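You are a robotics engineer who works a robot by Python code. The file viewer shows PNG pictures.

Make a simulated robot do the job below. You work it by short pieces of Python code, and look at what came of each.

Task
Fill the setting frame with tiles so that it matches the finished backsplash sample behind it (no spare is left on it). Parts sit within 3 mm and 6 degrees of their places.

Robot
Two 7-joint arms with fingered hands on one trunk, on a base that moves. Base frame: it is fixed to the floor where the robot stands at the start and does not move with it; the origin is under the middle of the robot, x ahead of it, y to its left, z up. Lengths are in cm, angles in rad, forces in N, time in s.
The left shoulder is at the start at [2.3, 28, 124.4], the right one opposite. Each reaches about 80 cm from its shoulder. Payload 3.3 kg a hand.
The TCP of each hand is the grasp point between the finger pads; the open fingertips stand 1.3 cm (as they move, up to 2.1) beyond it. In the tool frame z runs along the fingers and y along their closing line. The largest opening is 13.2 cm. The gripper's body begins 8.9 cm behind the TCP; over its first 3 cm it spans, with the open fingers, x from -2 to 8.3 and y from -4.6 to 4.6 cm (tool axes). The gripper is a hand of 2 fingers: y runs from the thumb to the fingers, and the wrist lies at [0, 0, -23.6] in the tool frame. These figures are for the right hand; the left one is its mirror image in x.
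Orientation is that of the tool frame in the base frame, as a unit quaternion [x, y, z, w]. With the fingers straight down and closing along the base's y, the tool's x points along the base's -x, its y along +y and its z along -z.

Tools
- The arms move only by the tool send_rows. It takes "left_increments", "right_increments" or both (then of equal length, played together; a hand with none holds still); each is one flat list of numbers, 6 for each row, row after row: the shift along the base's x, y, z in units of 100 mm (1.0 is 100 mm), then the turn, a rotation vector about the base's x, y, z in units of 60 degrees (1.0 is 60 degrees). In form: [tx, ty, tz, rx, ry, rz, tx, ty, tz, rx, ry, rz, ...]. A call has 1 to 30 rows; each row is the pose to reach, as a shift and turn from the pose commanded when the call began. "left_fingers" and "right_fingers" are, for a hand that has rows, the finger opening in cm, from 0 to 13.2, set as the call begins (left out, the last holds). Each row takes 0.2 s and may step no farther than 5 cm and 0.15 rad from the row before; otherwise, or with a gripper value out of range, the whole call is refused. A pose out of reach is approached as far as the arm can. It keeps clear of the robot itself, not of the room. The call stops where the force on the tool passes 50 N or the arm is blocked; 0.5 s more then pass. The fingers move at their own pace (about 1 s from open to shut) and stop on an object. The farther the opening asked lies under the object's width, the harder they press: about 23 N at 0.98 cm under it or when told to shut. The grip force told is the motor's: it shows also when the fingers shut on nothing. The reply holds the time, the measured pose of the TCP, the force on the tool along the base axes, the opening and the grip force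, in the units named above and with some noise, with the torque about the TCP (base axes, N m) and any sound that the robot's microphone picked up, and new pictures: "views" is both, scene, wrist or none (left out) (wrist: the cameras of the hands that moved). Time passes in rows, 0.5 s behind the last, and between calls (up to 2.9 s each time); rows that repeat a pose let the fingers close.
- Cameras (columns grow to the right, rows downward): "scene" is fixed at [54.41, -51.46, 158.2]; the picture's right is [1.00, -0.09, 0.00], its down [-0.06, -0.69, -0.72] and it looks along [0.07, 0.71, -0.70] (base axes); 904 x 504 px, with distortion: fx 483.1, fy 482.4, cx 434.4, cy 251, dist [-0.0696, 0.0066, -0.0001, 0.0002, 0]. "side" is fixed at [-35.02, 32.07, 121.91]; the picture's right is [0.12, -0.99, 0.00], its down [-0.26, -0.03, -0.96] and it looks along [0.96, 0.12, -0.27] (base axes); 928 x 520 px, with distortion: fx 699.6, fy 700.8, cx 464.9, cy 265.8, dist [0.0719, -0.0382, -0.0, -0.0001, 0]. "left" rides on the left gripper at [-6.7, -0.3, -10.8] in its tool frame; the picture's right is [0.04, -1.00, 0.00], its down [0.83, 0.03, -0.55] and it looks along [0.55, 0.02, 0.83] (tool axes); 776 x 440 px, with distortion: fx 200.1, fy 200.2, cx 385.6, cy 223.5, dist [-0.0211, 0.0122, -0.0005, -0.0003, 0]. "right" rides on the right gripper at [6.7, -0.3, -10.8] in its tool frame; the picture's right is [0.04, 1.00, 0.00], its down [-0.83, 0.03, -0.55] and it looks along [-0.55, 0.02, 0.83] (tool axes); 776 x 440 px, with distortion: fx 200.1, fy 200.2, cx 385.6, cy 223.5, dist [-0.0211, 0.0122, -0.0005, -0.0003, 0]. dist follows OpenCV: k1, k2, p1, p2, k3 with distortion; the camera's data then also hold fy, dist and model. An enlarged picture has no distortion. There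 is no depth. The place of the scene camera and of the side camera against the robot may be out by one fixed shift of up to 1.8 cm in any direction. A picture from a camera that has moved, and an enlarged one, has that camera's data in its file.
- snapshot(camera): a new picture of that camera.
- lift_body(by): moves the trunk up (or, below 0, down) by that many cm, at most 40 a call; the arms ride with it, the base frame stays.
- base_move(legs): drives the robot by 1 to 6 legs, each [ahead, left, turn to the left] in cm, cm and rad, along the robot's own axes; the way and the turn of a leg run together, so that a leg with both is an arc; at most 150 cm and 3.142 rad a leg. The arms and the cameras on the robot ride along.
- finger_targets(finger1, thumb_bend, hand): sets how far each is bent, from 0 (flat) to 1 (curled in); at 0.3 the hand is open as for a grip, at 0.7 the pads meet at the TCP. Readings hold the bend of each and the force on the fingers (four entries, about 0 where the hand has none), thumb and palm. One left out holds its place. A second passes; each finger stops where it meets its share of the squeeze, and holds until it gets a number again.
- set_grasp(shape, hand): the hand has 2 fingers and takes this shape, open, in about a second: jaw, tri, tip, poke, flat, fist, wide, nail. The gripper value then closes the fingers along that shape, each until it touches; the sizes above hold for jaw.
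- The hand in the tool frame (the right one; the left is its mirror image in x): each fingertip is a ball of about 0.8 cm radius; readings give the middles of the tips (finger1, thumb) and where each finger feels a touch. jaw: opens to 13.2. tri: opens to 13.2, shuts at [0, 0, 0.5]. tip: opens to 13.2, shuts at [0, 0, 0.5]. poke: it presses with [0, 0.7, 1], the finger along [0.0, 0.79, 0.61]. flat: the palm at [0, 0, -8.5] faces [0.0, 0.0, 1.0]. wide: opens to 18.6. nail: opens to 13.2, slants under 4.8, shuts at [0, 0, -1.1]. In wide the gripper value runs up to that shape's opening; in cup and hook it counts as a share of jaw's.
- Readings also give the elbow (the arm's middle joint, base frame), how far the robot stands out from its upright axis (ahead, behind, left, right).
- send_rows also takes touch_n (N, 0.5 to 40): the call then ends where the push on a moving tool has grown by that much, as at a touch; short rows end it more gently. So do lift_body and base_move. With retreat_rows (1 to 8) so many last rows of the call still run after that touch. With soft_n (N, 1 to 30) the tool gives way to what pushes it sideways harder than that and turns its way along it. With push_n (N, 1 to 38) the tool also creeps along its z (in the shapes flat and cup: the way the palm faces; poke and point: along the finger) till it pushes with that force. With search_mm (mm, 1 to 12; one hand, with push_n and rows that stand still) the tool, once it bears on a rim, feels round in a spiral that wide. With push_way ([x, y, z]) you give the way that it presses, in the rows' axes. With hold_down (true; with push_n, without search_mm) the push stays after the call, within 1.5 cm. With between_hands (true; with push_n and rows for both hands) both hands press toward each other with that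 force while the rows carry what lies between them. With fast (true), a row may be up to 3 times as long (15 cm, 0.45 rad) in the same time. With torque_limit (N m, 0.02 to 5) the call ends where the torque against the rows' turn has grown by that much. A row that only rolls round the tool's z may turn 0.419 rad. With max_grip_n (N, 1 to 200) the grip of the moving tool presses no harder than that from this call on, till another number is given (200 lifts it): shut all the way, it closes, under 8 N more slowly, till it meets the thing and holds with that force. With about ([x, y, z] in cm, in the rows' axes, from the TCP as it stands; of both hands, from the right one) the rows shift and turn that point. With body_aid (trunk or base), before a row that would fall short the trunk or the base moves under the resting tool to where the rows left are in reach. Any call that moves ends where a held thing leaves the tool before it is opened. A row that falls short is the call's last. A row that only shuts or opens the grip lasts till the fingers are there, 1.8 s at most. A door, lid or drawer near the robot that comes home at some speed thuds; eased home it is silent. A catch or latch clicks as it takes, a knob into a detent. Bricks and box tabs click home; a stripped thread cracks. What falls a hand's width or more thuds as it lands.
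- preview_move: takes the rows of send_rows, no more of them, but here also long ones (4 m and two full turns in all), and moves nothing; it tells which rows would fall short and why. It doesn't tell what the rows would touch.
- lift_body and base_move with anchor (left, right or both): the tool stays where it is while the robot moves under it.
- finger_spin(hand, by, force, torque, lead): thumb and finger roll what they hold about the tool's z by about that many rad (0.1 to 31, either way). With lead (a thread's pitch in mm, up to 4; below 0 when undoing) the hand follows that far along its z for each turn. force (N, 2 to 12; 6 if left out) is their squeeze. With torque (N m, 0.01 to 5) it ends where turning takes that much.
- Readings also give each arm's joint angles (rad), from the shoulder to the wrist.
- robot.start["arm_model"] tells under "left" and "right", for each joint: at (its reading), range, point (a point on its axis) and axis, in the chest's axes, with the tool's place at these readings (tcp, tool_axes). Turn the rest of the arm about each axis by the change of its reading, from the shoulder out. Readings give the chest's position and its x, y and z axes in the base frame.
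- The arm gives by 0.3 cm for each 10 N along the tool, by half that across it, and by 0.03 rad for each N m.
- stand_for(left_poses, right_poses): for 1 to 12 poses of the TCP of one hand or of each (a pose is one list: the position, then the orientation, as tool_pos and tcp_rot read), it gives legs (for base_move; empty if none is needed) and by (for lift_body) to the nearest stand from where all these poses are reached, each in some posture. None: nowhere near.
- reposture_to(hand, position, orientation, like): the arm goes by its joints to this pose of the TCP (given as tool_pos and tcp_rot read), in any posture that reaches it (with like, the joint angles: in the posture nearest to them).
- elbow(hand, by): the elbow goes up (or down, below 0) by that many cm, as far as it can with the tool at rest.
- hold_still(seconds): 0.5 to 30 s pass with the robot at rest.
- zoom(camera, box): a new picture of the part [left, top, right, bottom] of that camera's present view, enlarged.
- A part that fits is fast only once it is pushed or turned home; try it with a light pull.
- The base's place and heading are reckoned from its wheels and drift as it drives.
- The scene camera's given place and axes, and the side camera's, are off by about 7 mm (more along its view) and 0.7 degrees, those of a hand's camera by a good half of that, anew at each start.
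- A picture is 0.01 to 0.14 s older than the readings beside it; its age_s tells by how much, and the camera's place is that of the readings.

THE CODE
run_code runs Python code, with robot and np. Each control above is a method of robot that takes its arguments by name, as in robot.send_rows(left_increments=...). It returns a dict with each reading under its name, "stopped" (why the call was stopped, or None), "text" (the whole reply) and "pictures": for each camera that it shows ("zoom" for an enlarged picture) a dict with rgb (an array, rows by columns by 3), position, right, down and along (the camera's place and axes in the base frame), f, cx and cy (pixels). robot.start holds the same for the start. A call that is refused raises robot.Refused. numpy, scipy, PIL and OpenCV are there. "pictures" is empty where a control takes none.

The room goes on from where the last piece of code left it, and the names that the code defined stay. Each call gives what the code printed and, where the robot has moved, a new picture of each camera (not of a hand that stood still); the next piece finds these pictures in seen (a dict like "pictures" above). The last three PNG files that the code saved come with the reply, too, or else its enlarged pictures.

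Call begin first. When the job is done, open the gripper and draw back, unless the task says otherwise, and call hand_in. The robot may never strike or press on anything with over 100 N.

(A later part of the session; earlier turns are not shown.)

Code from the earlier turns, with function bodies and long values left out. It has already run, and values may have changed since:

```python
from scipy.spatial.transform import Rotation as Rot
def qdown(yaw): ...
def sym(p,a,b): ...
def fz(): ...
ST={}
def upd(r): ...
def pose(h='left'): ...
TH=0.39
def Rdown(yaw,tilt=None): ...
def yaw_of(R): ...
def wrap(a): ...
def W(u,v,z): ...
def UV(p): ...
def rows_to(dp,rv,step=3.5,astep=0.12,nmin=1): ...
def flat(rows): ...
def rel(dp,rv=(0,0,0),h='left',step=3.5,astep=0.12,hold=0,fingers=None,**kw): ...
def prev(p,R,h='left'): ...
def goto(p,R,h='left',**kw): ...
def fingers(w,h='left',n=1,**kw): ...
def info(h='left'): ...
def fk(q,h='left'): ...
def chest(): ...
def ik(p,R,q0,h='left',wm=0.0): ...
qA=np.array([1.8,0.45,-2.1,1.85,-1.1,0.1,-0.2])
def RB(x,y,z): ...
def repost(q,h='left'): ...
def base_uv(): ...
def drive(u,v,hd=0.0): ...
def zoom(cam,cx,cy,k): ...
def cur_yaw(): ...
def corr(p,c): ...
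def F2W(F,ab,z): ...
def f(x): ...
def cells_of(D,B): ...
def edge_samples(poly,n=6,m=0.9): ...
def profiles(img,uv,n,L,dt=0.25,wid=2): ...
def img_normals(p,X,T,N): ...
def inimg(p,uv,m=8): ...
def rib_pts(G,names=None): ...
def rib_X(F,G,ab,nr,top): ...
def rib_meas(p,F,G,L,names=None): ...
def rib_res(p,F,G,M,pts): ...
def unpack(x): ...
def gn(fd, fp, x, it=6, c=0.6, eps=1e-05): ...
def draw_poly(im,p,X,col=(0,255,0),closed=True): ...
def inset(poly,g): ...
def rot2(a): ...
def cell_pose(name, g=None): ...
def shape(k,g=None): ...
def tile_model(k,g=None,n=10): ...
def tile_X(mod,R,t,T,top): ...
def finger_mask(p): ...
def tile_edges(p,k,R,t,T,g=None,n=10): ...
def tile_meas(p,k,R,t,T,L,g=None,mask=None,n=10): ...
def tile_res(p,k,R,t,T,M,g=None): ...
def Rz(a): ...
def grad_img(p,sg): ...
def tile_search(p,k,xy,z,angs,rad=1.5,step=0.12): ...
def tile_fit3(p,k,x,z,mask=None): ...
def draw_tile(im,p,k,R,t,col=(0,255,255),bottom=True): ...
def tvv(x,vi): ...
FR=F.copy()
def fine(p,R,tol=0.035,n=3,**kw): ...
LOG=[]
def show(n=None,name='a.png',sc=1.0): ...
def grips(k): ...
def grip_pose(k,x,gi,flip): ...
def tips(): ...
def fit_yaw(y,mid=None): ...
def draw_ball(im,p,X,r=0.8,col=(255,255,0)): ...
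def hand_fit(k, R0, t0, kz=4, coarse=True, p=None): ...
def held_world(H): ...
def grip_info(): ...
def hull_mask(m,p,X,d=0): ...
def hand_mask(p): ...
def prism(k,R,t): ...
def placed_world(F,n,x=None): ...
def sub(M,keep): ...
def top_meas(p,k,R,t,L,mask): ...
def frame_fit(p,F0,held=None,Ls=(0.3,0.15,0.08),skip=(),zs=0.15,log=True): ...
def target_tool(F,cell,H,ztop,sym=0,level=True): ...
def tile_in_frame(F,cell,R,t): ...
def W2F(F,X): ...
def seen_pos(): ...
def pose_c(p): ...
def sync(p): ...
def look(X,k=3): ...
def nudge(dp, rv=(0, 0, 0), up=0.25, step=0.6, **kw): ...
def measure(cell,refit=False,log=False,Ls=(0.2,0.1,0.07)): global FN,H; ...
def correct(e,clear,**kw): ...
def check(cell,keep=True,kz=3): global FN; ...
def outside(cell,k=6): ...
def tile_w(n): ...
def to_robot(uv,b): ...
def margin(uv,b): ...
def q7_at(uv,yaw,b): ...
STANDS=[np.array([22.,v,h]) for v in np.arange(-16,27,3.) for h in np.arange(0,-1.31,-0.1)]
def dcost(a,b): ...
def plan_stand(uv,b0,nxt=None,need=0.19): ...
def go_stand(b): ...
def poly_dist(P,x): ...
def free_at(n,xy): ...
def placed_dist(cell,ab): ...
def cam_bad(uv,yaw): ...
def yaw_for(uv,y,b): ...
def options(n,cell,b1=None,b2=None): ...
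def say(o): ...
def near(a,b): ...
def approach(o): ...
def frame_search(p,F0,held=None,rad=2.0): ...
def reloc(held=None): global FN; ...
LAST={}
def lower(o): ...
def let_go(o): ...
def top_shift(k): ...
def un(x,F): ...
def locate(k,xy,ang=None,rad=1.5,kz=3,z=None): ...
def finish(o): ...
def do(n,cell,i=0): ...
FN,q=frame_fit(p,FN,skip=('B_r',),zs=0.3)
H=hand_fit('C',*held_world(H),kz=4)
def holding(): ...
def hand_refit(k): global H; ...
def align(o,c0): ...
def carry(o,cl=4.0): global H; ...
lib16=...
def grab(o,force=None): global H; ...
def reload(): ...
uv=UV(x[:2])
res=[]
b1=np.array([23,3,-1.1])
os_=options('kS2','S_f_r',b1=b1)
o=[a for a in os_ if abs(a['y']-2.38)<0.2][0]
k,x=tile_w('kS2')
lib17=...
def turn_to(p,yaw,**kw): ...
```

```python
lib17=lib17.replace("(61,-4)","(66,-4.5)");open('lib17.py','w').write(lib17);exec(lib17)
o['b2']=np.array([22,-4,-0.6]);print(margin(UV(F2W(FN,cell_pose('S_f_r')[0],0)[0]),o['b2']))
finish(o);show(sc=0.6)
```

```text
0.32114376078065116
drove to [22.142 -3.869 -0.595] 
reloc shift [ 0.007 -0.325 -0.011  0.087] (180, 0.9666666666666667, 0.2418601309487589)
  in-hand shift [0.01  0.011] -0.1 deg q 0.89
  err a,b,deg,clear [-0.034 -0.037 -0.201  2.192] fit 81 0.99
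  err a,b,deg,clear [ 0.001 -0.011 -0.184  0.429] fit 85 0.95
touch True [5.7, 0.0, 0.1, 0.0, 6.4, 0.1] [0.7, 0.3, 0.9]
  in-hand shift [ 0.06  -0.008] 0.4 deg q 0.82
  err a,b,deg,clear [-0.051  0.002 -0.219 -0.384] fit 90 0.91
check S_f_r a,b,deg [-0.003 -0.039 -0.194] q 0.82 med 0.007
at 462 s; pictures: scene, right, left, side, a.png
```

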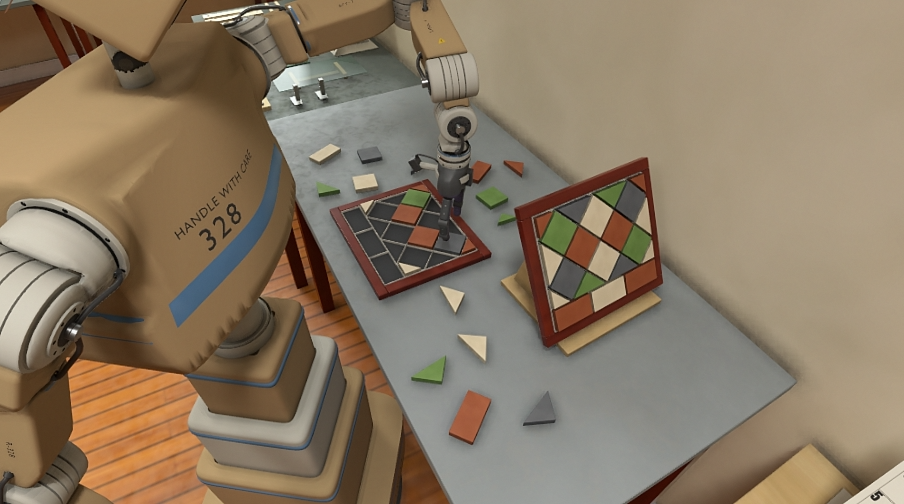

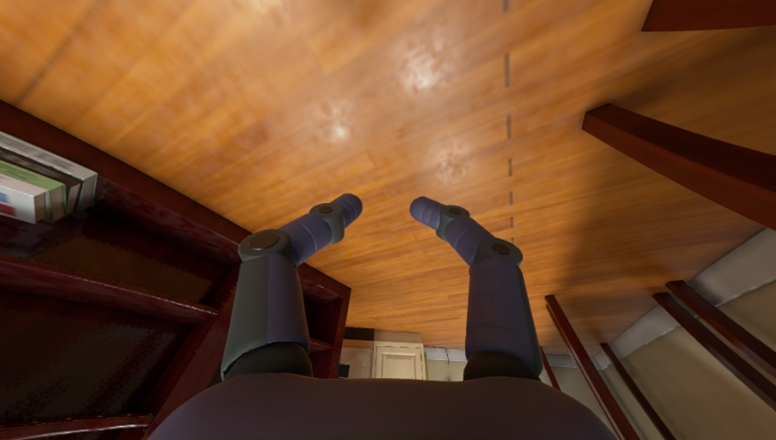

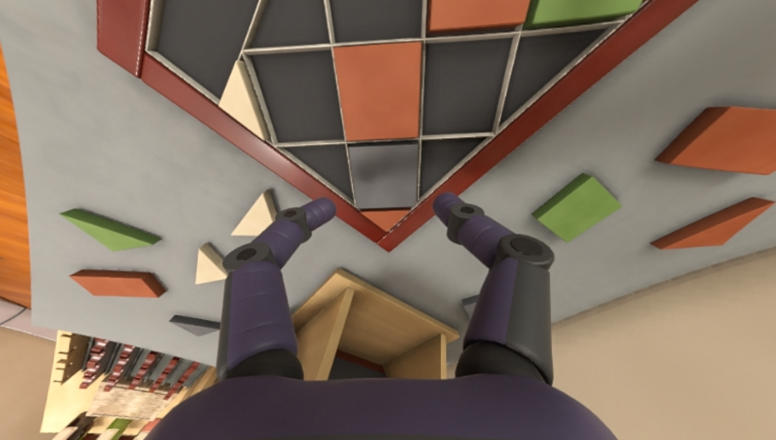

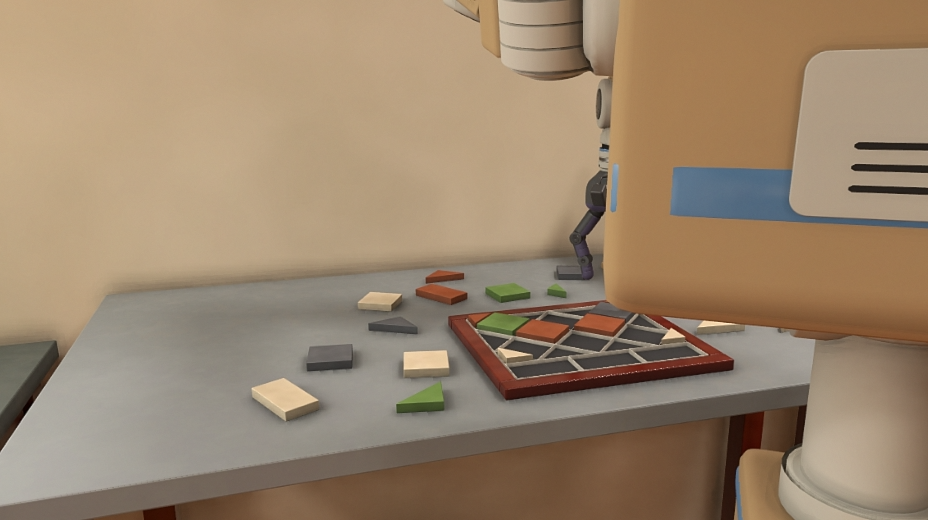

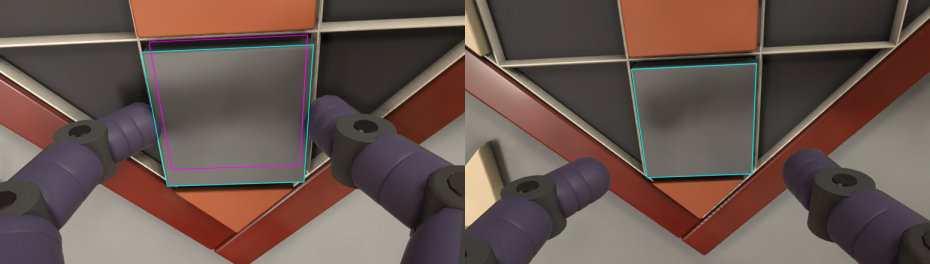

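```python
print(FN-FR)
for n,cs in (('cH1',('H_r','H_l')),('cH2',('H_r','H_l')),('gH1',('H_f_r','H_n_l')),('gH2',('H_f_r','H_n_l')),('kH1',('H_f_l','H_n_r')),('kH2',('H_f_l','H_n_r'))):
    for c_ in cs: say(options(n,c_)[0])
```

```text
[ 0.202 -0.253 -0.007 -0.103]
cH1 H_r cost 0.39 gi 0 yaw 1.90 -> 3.54 free 4.5 pd [3.23 1.44] q7 [0.7 2.4] b1 [22.153 -3.841 -0.595] 0.36 b2 [22.153 -3.841 -0.595]
cH1 H_l cost 0.31 gi 1 yaw 1.12 -> -0.38 free 4.7 pd [3.28 1.42] q7 [-0.1 -2.1] b1 [22.153 -3.841 -0.595] 0.36 b2 [22.  -4.  -0.3]
cH2 H_r cost 0.37 gi 0 yaw -0.96 -> 0.40 free 3.3 pd [1.44 3.23] q7 [-2.2 -0.8] b1 [ 22.  -10.   -0.6] 0.27 b2 [ 22.  -10.   -0.6]
cH2 H_l cost 0.33 gi 1 yaw 1.39 -> -0.38 free 2.0 pd [3.28 1.42] q7 [ 0.2 -2.1] b1 [ 22.  -10.   -0.6] 0.27 b2 [22.  -4.  -0.3]
gH1 H_f_r cost 0.14 gi 1 yaw 1.79 -> 1.19 free 4.0 pd [1.55 3.29] q7 [ 0.5 -0.5] b1 [22. 14.  0.] 0.27 b2 [22.   5.  -0.4]
gH1 H_n_l cost 0.35 gi 0 yaw -0.57 -> 1.97 free 4.8 pd [5.07 1.45] q7 [-1.9  0.4] b1 [22. 14.  0.] 0.27 b2 [22.  5.  0.]
gH2 H_f_r cost 0.39 gi 1 yaw 2.91 -> 1.19 free 4.1 pd [1.55 3.29] q7 [ 2.  -0.6] b1 [ 22.  -16.   -0.5] 0.23 b2 [ 22.  -16.   -0.5]
gH2 H_n_l cost 0.10 gi 0 yaw 0.55 -> 1.97 free 2.3 pd [5.07 1.45] q7 [-0.3  0.4] b1 [ 22.  -10.   -0.7] 0.27 b2 [ 22.  -10.   -0.1]
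kH1 H_f_l cost 0.40 gi 0 yaw 4.61 -> 1.97 free 3.7 pd [1.56 3.24] q7 [2.5 0.2] b1 [22.   5.  -0.3] 0.26 b2 [22.   5.  -0.3]
kH1 H_n_r cost 0.22 gi 0 yaw 1.46 -> 1.97 free 3.7 pd [4.37 1.49] q7 [-0.7  0.8] b1 [22.   5.  -0.3] 0.26 b2 [22.   5.  -0.3]
kH2 H_f_l cost 2.43 gi 0 yaw 3.93 -> 1.97 free 4.2 pd [1.56 3.24] q7 [ 2.7 -0.2] b1 [ 22.  -16.   -0.9] 0.26 b2 [ 22.  -16.   -0.2]
kH2 H_n_r cost 0.19 gi 1 yaw 0.00 -> 1.19 free 5.8 pd [5.08 1.41] q7 [-1.2 -0.2] b1 [ 22.  -16.   -0.9] 0.26 b2 [ 22.  -13.   -0.2]
at 462 s; pictures: none, as the robot has not moved
```

```python
do('cH1','H_r');show(sc=0.6)
```

```text
cH1 H_r cost 0.39 gi 0 yaw 1.90 -> 3.54 free 4.5 pd [3.23 1.44] q7 [0.7 2.4] b1 [22.153 -3.841 -0.595] 0.36 b2 [22.153 -3.841 -0.595]
locate H [ 60.693 -16.655] z 86.01 ang -0.062 q 1.00 0.003
locate H [ 60.603 -16.694] z 85.95 ang -0.064 q 1.00 0.002
locate H [ 60.595 -16.666] z 85.97 ang -0.064 q 1.00 0.002
grip off (tool) [ 0.059 -0.068] top at tool z 0.54 [[-0.01, 3.27, 1.4], None]
Traceback (most recent call last):
  File "code65", line 2, in <module>
    do('cH1','H_r');show(sc=0.6)
    ~~^^^^^^^^^^^^^
RuntimeError: shallow grip
at 471 s; pictures: scene, left, side, 642_zoom.png, 644_zoom.png, 647_zoom.png
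```

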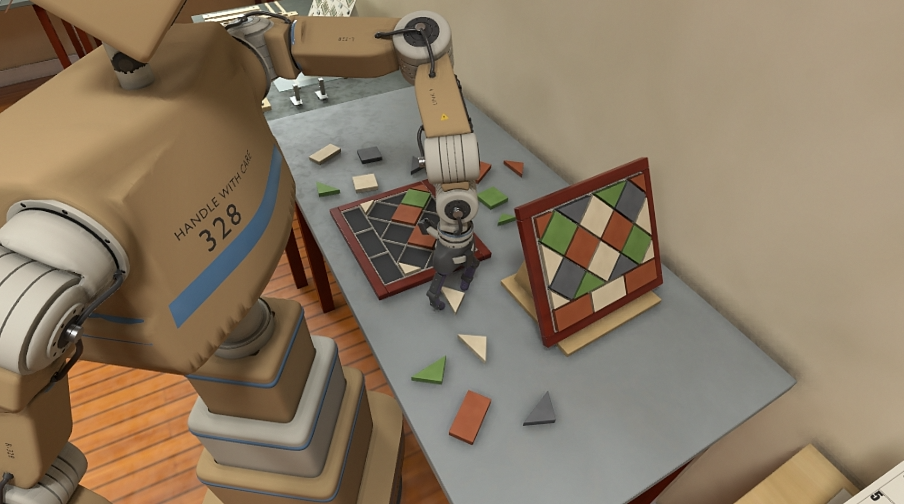

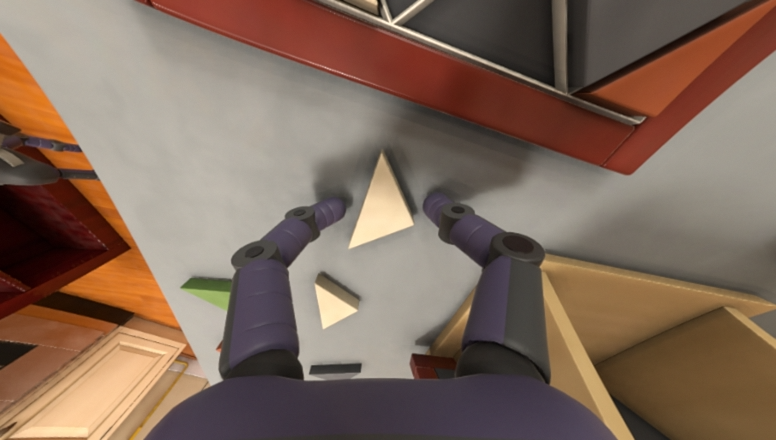

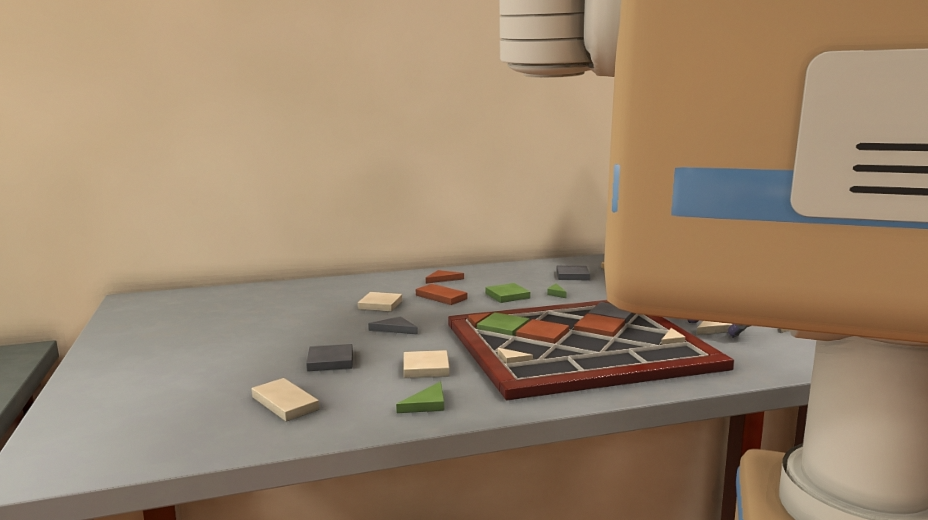

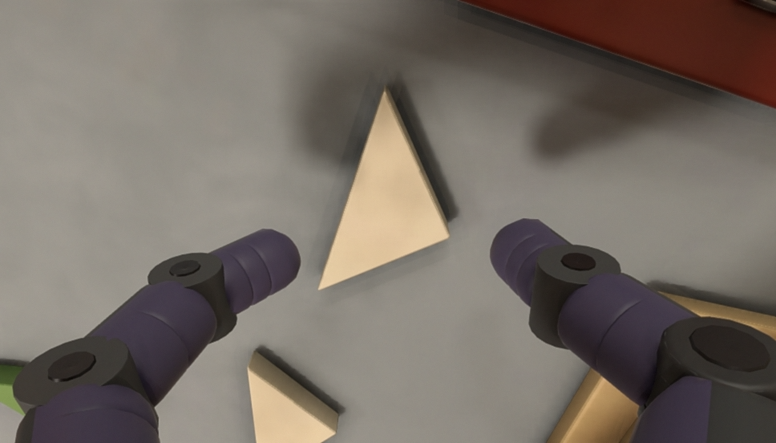

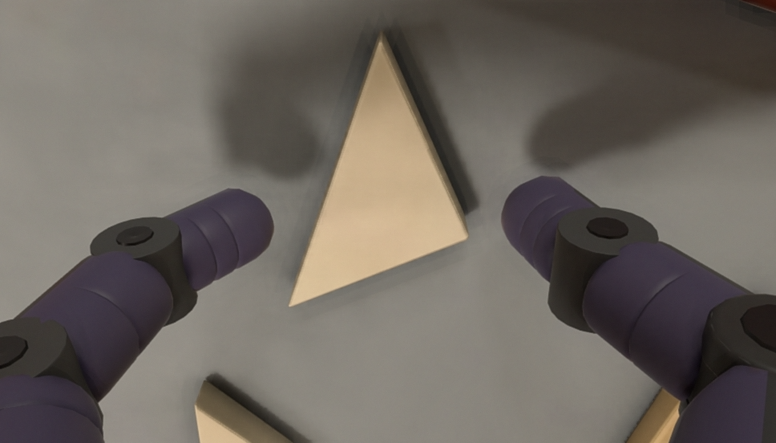

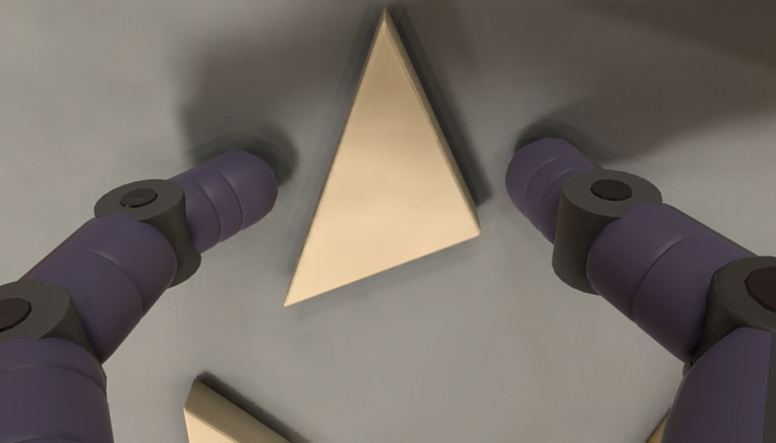

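```python
lib16=lib16.replace("(0.58 if k in'SB' else 0.50)","(0.62 if k in'SBH' else 0.50)").replace("(0.62 if k in'SB' else 0.47)","(0.66 if k in'SBH' else 0.47)").replace("kz=3 if k in'SB' else 4","kz=3 if k in'SBH' else 4")
open('lib16.py','w').write(lib16)
for f in('lib13','lib15','lib12'):
    s_=open(f+'.py').read().replace("3 if k in'SB' else 4","3 if k in'SBH' else 4").replace("cell[0] in'SB' else","cell[0] in'SBH' else");open(f+'.py','w').write(s_)
lib12=open('lib12.py').read();reload();LOG.clear()
o=LAST['o'];grab(o)
upd(robot.hold_still(seconds=3));grip_info();H0=H;H=hand_fit('H',*held_world(H),coarse=False,kz=3);show(sc=0.75)
```

```text
locate H [ 60.647 -16.754] z 85.96 ang -0.064 q 1.00 0.002
grip off (tool) [-0.062  0.032] top at tool z 0.56 [[-0.01, 3.27, 1.4], None]
w 2.79 gf 2.6 [2.9, 0.0, 0.1, 0.0, 2.9, 0.0] tips [[0.0, 2.41, 0.49], [-0.07, -2.0, 0.56]] touch [[0.2, 1.85, 0.46], [0.29, -1.38, 0.48]] F [-0.4, -1.1, -0.3]
held H t(tool) [0.263 0.488 0.491] tilt(tool) deg [ 0.1 -0.5  0. ] dyaw 0.002 q 0.89 0.004
w 2.79 gf 2.9 [2.9, 0.0, 0.0, 0.1, 2.9, 0.0] tips [[0.0, 2.41, 0.49], [-0.07, -2.0, 0.56]] touch [[0.19, 1.81, 0.42], [0.28, -1.41, 0.53]] F [-0.6, -0.7, -0.8]
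held H t(tool) [0.259 0.486 0.48 ] tilt(tool) deg [ 0.1 -0.7  0. ] dyaw 0.004 q 0.84 0.003
at 480 s; pictures: scene, left, side, a.png
```

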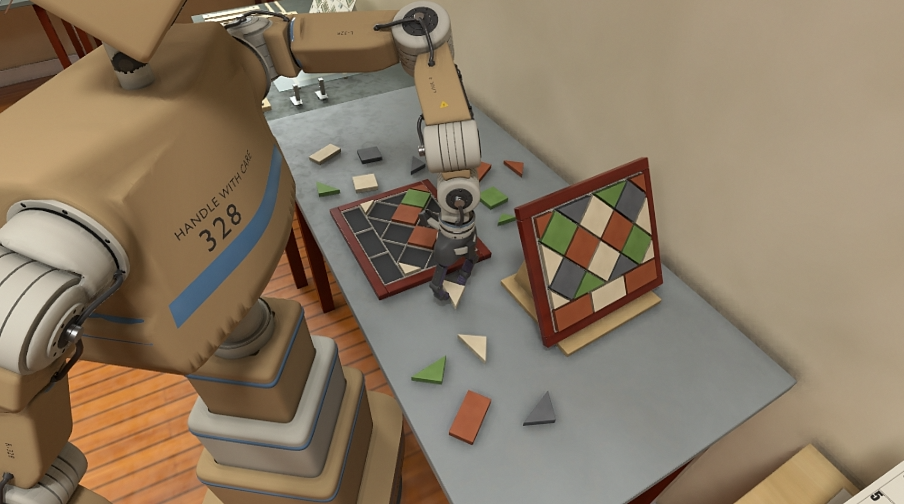

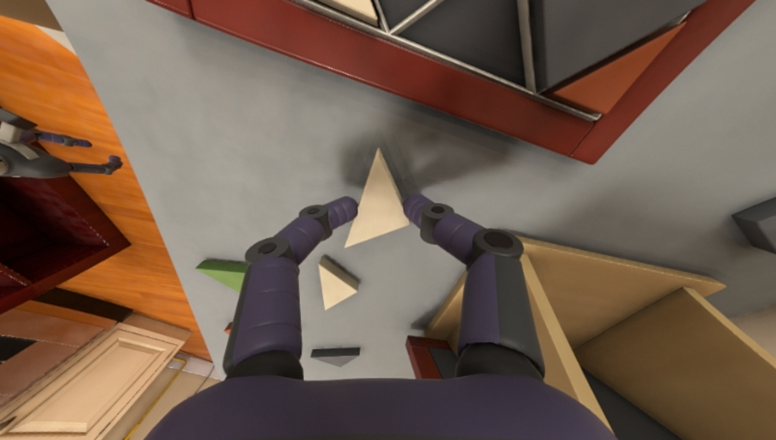

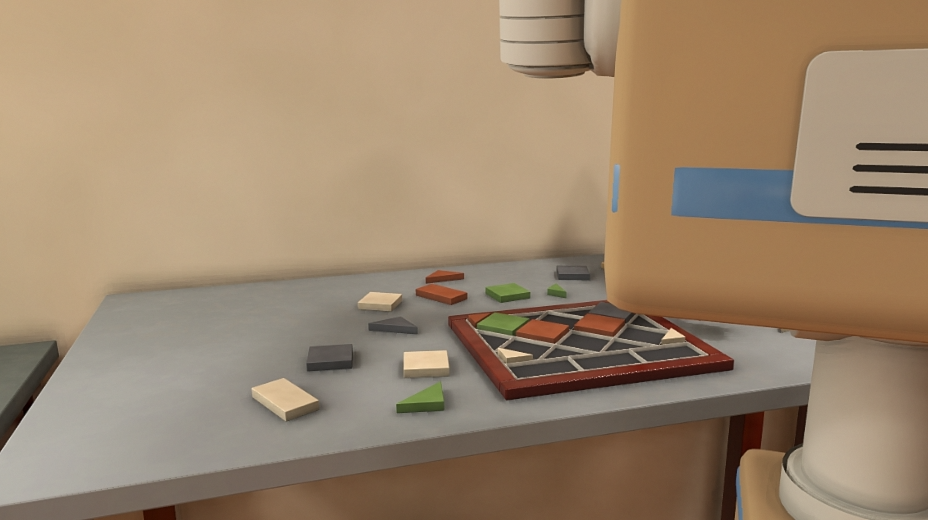

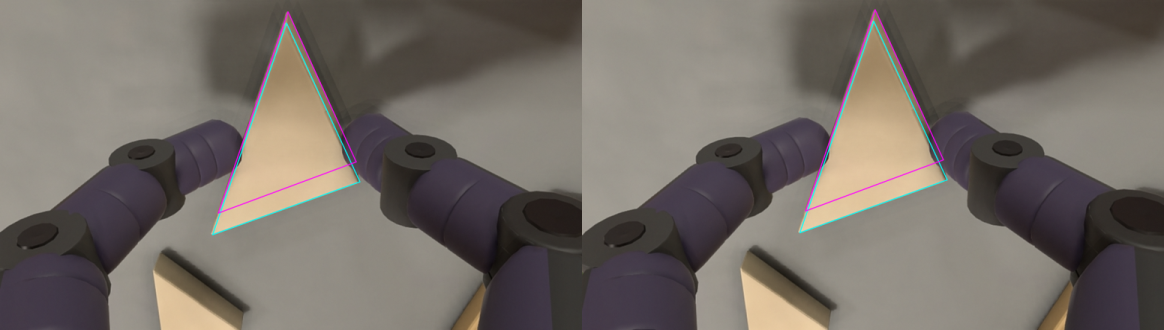

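```python
finish(o);show(2,sc=0.6)
```

```text
in-hand shift [ 0.007 -0.042] 0.5 deg q 0.86
  err a,b,deg,clear [ 0.118 -0.001  0.383  2.087] fit 154 0.88
  err a,b,deg,clear [ 0.035  0.032 -0.202  0.354] fit 130 0.93
touch True [4.2, 0.0, 0.0, 0.1, 3.0, 0.1] [0.4, 0.0, 1.1]
  in-hand shift [ 0.022 -0.058] 0.4 deg q 0.88
  err a,b,deg,clear [-0.029 -0.043 -0.063  0.085] fit 135 0.90
check H_r a,b,deg [ 0.02   0.044 -0.026] q 0.69 med 0.003
at 493 s; pictures: scene, left, side, a.png
```

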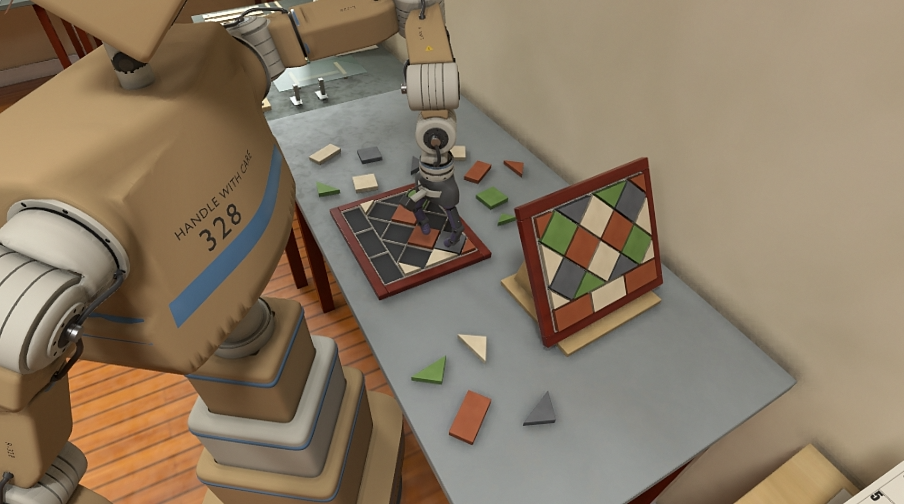

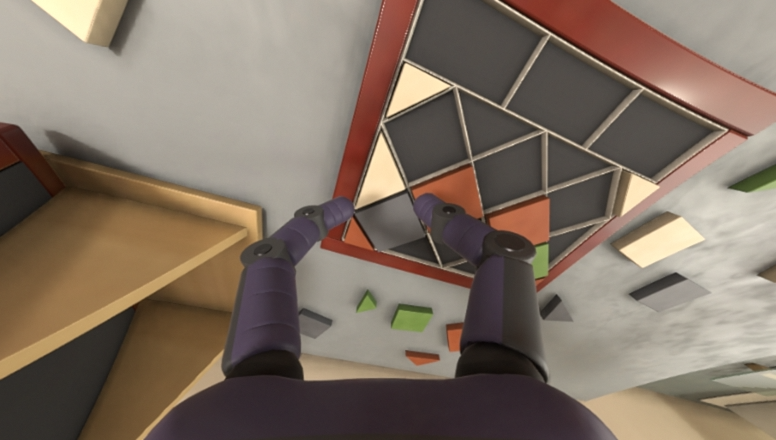

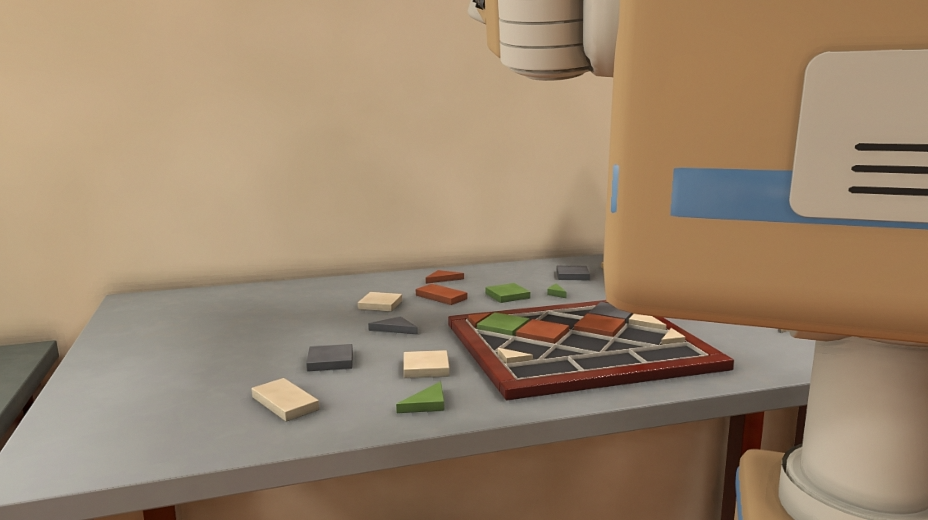

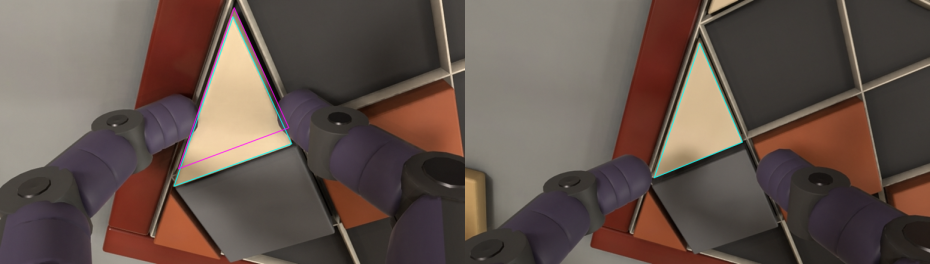

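```python
lib18=r'''
def goto(p,R,h='left',**kw):
    p0,R0=pose(h);a,b=UV(p0),UV(np.array(p))
    guard=min(a[1],b[1])<-19 and max(a[0],b[0])>55 and 'touch_n' not in kw
    if guard: kw['touch_n']=6
    r=rel(np.array(p)-p0,(R*R0.inv()).as_rotvec(),h,**kw)
    if guard and r['stopped']: raise RuntimeError('guard: '+r['stopped'])
    p1,R1=pose(h);e=np.linalg.norm(p1-p);ea=(R*R1.inv()).magnitude()
    if e>0.5 or ea>0.04: print('goto err',round(e,2),round(ea,3),ST['left_joint angles'])
    return r
'''
open('lib18.py','w').write(lib18);exec(lib18)
o=options('cH2','H_l')[0];say(o);approach(o);info();print(UV(np.array(ST['left_elbow'])));show(sc=0.6)
```

```text
cH2 H_l cost 0.33 gi 1 yaw 1.39 -> -0.38 free 2.0 pd [3.28 1.42] q7 [ 0.2 -2.1] b1 [ 22.  -10.   -0.6] 0.27 b2 [22.  -4.  -0.3]
drove to [ 21.876 -10.171  -0.592] 
locate H [ 59.148 -27.955] z 86.07 ang 0.213 q 1.00 0.005
locate H [ 59.191 -27.835] z 85.97 ang 0.214 q 1.00 0.005
left uvz [ 59.443 -28.206  87.891] yaw 1.387 zaxis [ 0.002 -0.001 -1.   ] q [1.728, -0.147, -2.201, 1.265, -0.976, 0.319, 0.304] w 4.93 F [0.2, 0.2, -0.2] gf 0.0
[ 59.486  -9.867 128.07 ]
at 507 s; pictures: scene, right, left, side, a.png
```

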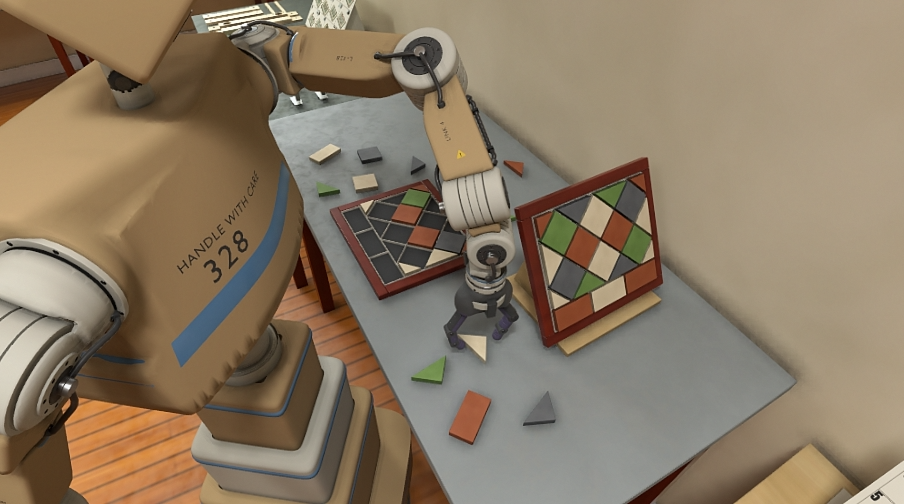

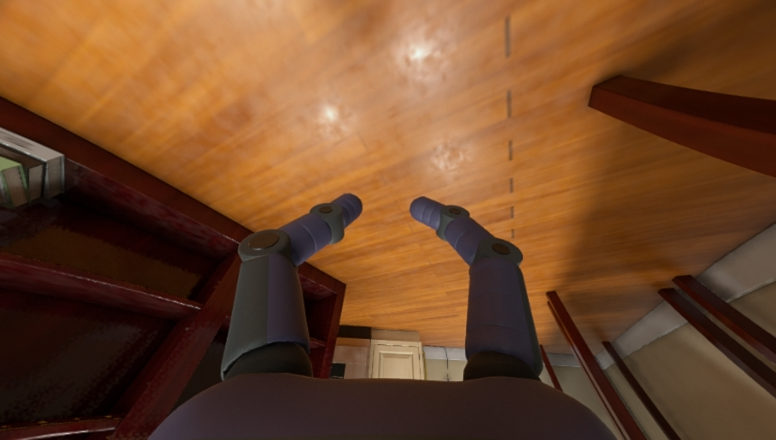

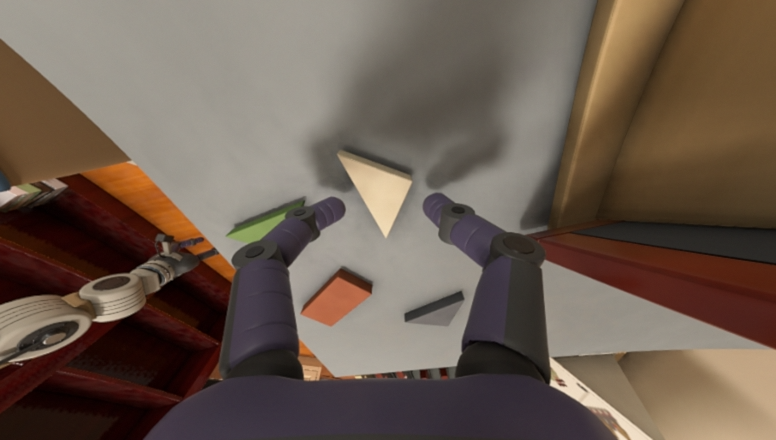

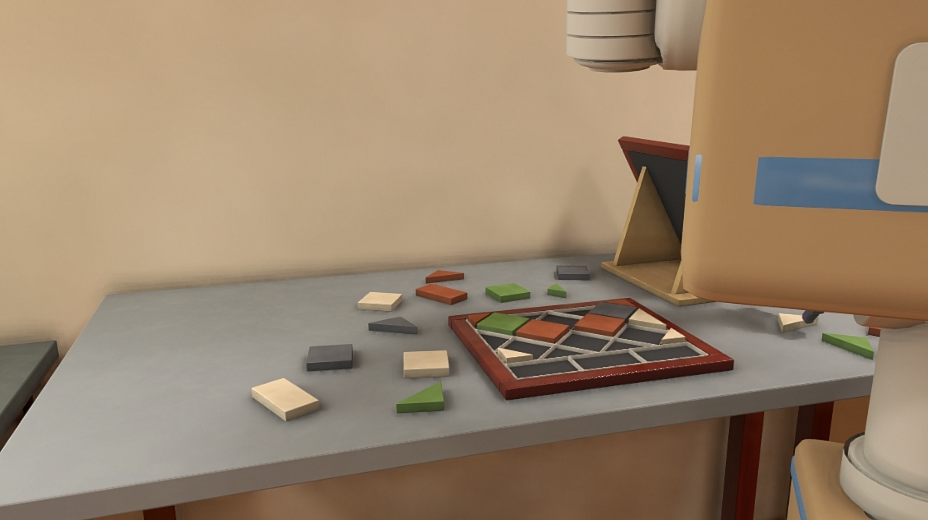

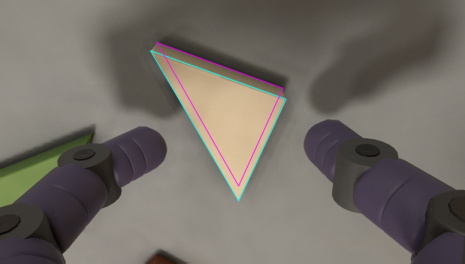

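```python
grab(o);finish(o);show(sc=0.6)
```

```text
locate H [ 58.945 -27.941] z 86.05 ang 0.214 q 1.00 0.006
grip off (tool) [ 0.064 -0.011] top at tool z 0.43 [[0.05, 3.31, 1.38], None]
w 2.7 gf 3.2 [2.9, 0.0, 0.1, 0.1, 2.9, 0.0] tips [[0.06, 2.33, 0.47], [0.03, -2.17, 0.48]] touch [[-0.18, 1.64, 0.45], [-0.23, -1.52, 0.49]] F [-0.3, 0.1, 0.2]
held H t(tool) [-0.292  0.448  0.479] tilt(tool) deg [-0.   0.8  0. ] dyaw 0.004 q 0.95 0.003
drove to [21.888 -3.775 -0.305] 
reloc shift [ 0.186 -0.19  -0.003 -0.007] (242, 0.9752066115702479, 0.24225319232081205)
  in-hand shift [-0.016 -0.033] 0.5 deg q 0.90
  err a,b,deg,clear [-0.027 -0.038 -0.131  2.191] fit 128 0.93
  err a,b,deg,clear [ 0.003  0.061 -0.105  0.45 ] fit 115 0.92
  err a,b,deg,clear [ 0.009 -0.122 -0.141  0.471] fit 117 0.91
  err a,b,deg,clear [-0.004  0.045  0.394  0.448] fit 114 0.93
touch True [3.7, 0.0, 0.1, 0.0, 2.9, 0.0] [0.0, 0.6, 0.4]
  in-hand shift [-0.018 -0.042] 0.5 deg q 0.90
  err a,b,deg,clear [0.035 0.015 0.356 0.086] fit 109 0.91
check H_l a,b,deg [-0.009 -0.035  0.264] q 0.95 med 0.012
at 538 s; pictures: scene, right, left, side, a.png
```

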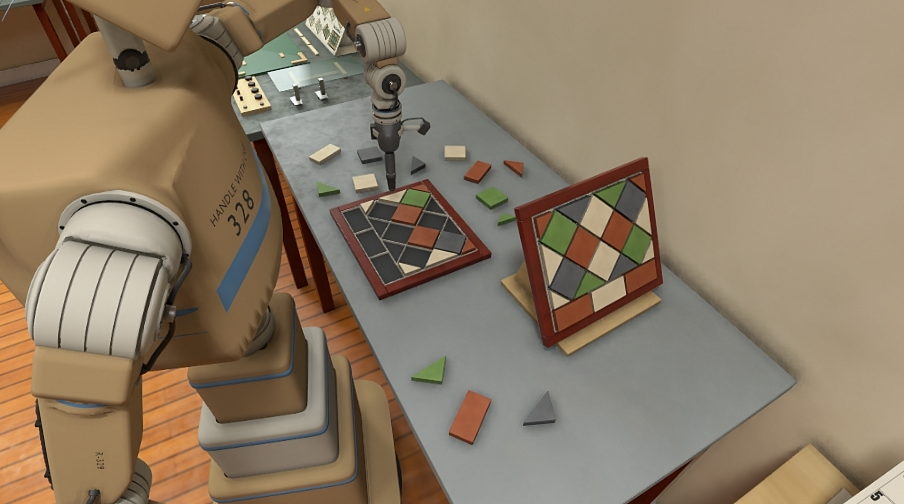

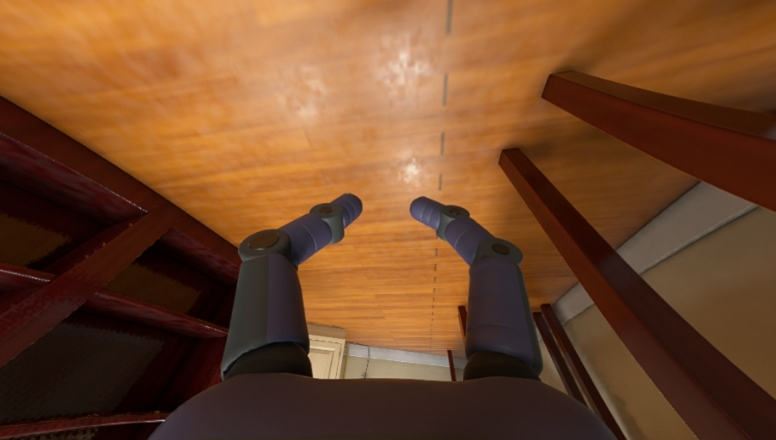

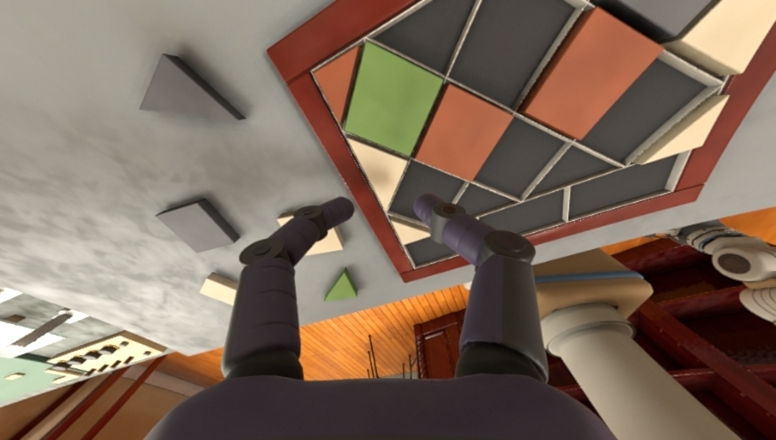

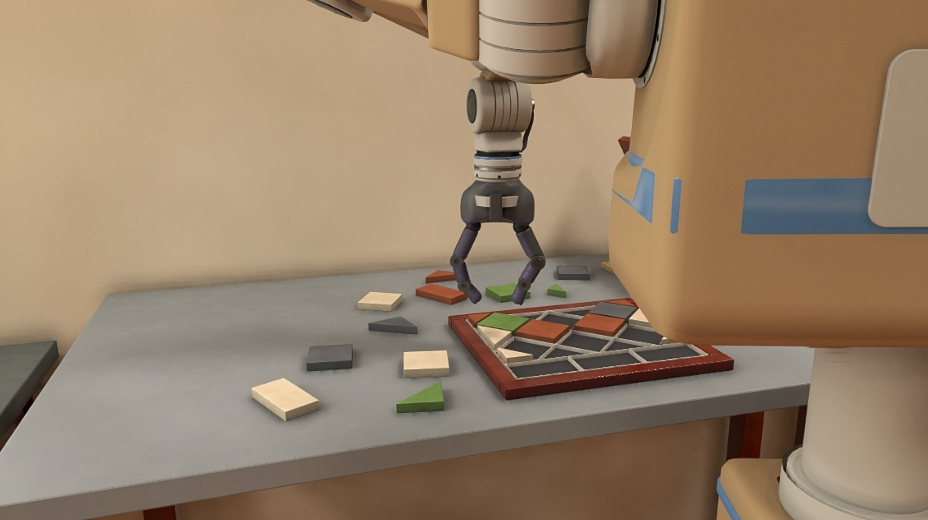

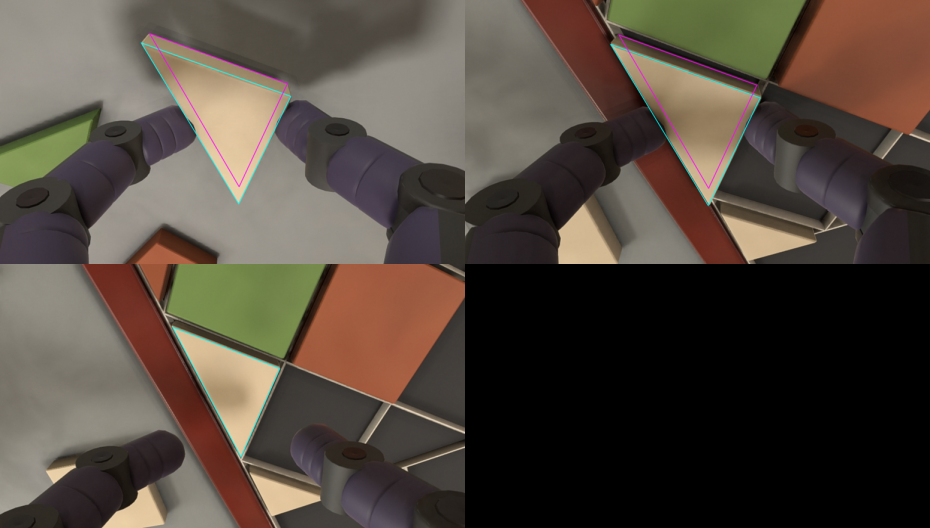

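```python
do('kH1','H_f_l');LOG.pop(0) if len(LOG)>3 else None
do('gH1','H_f_r');show(sc=0.5)
```

```text
kH1 H_f_l cost 0.34 gi 0 yaw 4.60 -> 1.97 free 3.7 pd [1.56 3.24] q7 [2.2 0.2] b1 [21.89  -3.797 -0.305] 0.19 b2 [21.89  -3.797 -0.305]
locate H [73.667 26.618] z 86.05 ang -0.500 q 0.95 0.006
locate H [73.739 26.703] z 86.05 ang -0.499 q 0.95 0.007
locate H [73.633 26.739] z 85.87 ang -0.499 q 0.82 0.008
grip off (tool) [0.024 0.073] top at tool z 0.45 [[-0.47, 2.87, 1.4], None]
w 2.82 gf 3.1 [2.3, 0.0, 0.0, 0.0, 2.3, 0.0] tips [[0.02, 2.27, 0.55], [0.03, -2.14, 0.42]] touch [[-0.29, 1.81, 0.56], [-0.29, -1.43, 0.54]] F [0.3, -0.5, -1.0]
held H t(tool) [-0.309 -0.047  0.371] tilt(tool) deg [-0.  -1.3 -0. ] dyaw 0.004 q 0.89 0.007
  in-hand shift [-0.044 -0.022] -1.1 deg q 0.81
  err a,b,deg,clear [0.154 0.078 0.408 2.19 ] fit 172 0.94
  err a,b,deg,clear [ 0.028  0.025 -0.199  0.386] fit 134 0.99
touch True [2.3, 0.1, 0.0, 0.1, 3.8, 0.0] [0.1, 0.6, 1.6]
  in-hand shift [-0.123  0.011] -1.0 deg q 0.76
  err a,b,deg,clear [ 0.043  0.032 -0.149  0.178] fit 125 0.93
check H_f_l a,b,deg [-0.022  0.052 -0.507] q 1.00 med 0.010
gH1 H_f_r cost 0.14 gi 1 yaw 1.79 -> 1.19 free 4.0 pd [1.55 3.29] q7 [ 0.5 -0.5] b1 [22. 14.  0.] 0.27 b2 [22.   5.  -0.4]
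drove to [22.071 13.687  0.002] 
locate H [49.339 27.477] z 85.93 ang -2.531 q 0.80 0.009
locate H [49.274 27.547] z 85.92 ang -2.533 q 0.74 0.005
locate H [49.333 27.569] z 85.94 ang -2.528 q 0.75 0.006
grip off (tool) [-0.037 -0.017] top at tool z 0.52 [[0.32, 3.32, 1.47], None]
w 2.77 gf 3.2 [2.5, 0.1, 0.0, 0.0, 2.5, 0.0] tips [[0.02, 2.21, 0.47], [0.02, -2.16, 0.51]] touch [[0.21, 1.52, 0.52], [0.29, -1.57, 0.48]] F [-0.1, 0.6, -0.4]
held H t(tool) [ 0.376 -0.246  0.486] tilt(tool) deg [ 0.  -0.8 -0. ] dyaw -0.013 q 0.77 0.008
drove to [21.719  5.625 -0.392] 
reloc shift [ 0.021  0.056  0.001 -0.059] (223, 0.968609865470852, 0.1736287896494606)
  in-hand shift [0.019 0.048] -0.0 deg q 0.88
  err a,b,deg,clear [ 0.027  0.049 -0.12   2.107] fit 159 0.96
  err a,b,deg,clear [-0.044  0.054 -0.102  0.442] fit 143 0.94
  err a,b,deg,clear [ 0.072 -0.035 -0.051  0.493] fit 140 0.94
  err a,b,deg,clear [-0.008 -0.05  -0.058  0.461] fit 140 0.94
  err a,b,deg,clear [0.004 0.047 0.403 0.424] fit 144 0.93
touch True [2.5, 0.0, 0.0, 0.0, 3.9, 0.0] [-0.8, -0.4, 1.1]
  in-hand shift [0.051 0.08 ] 0.0 deg q 0.83
  err a,b,deg,clear [0.021 0.031 0.386 0.085] fit 143 0.91
check H_f_r a,b,deg [-0.111  0.017 -0.209] q 0.90 med 0.009
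at 605 s; pictures: scene, right, left, side, a.png
```

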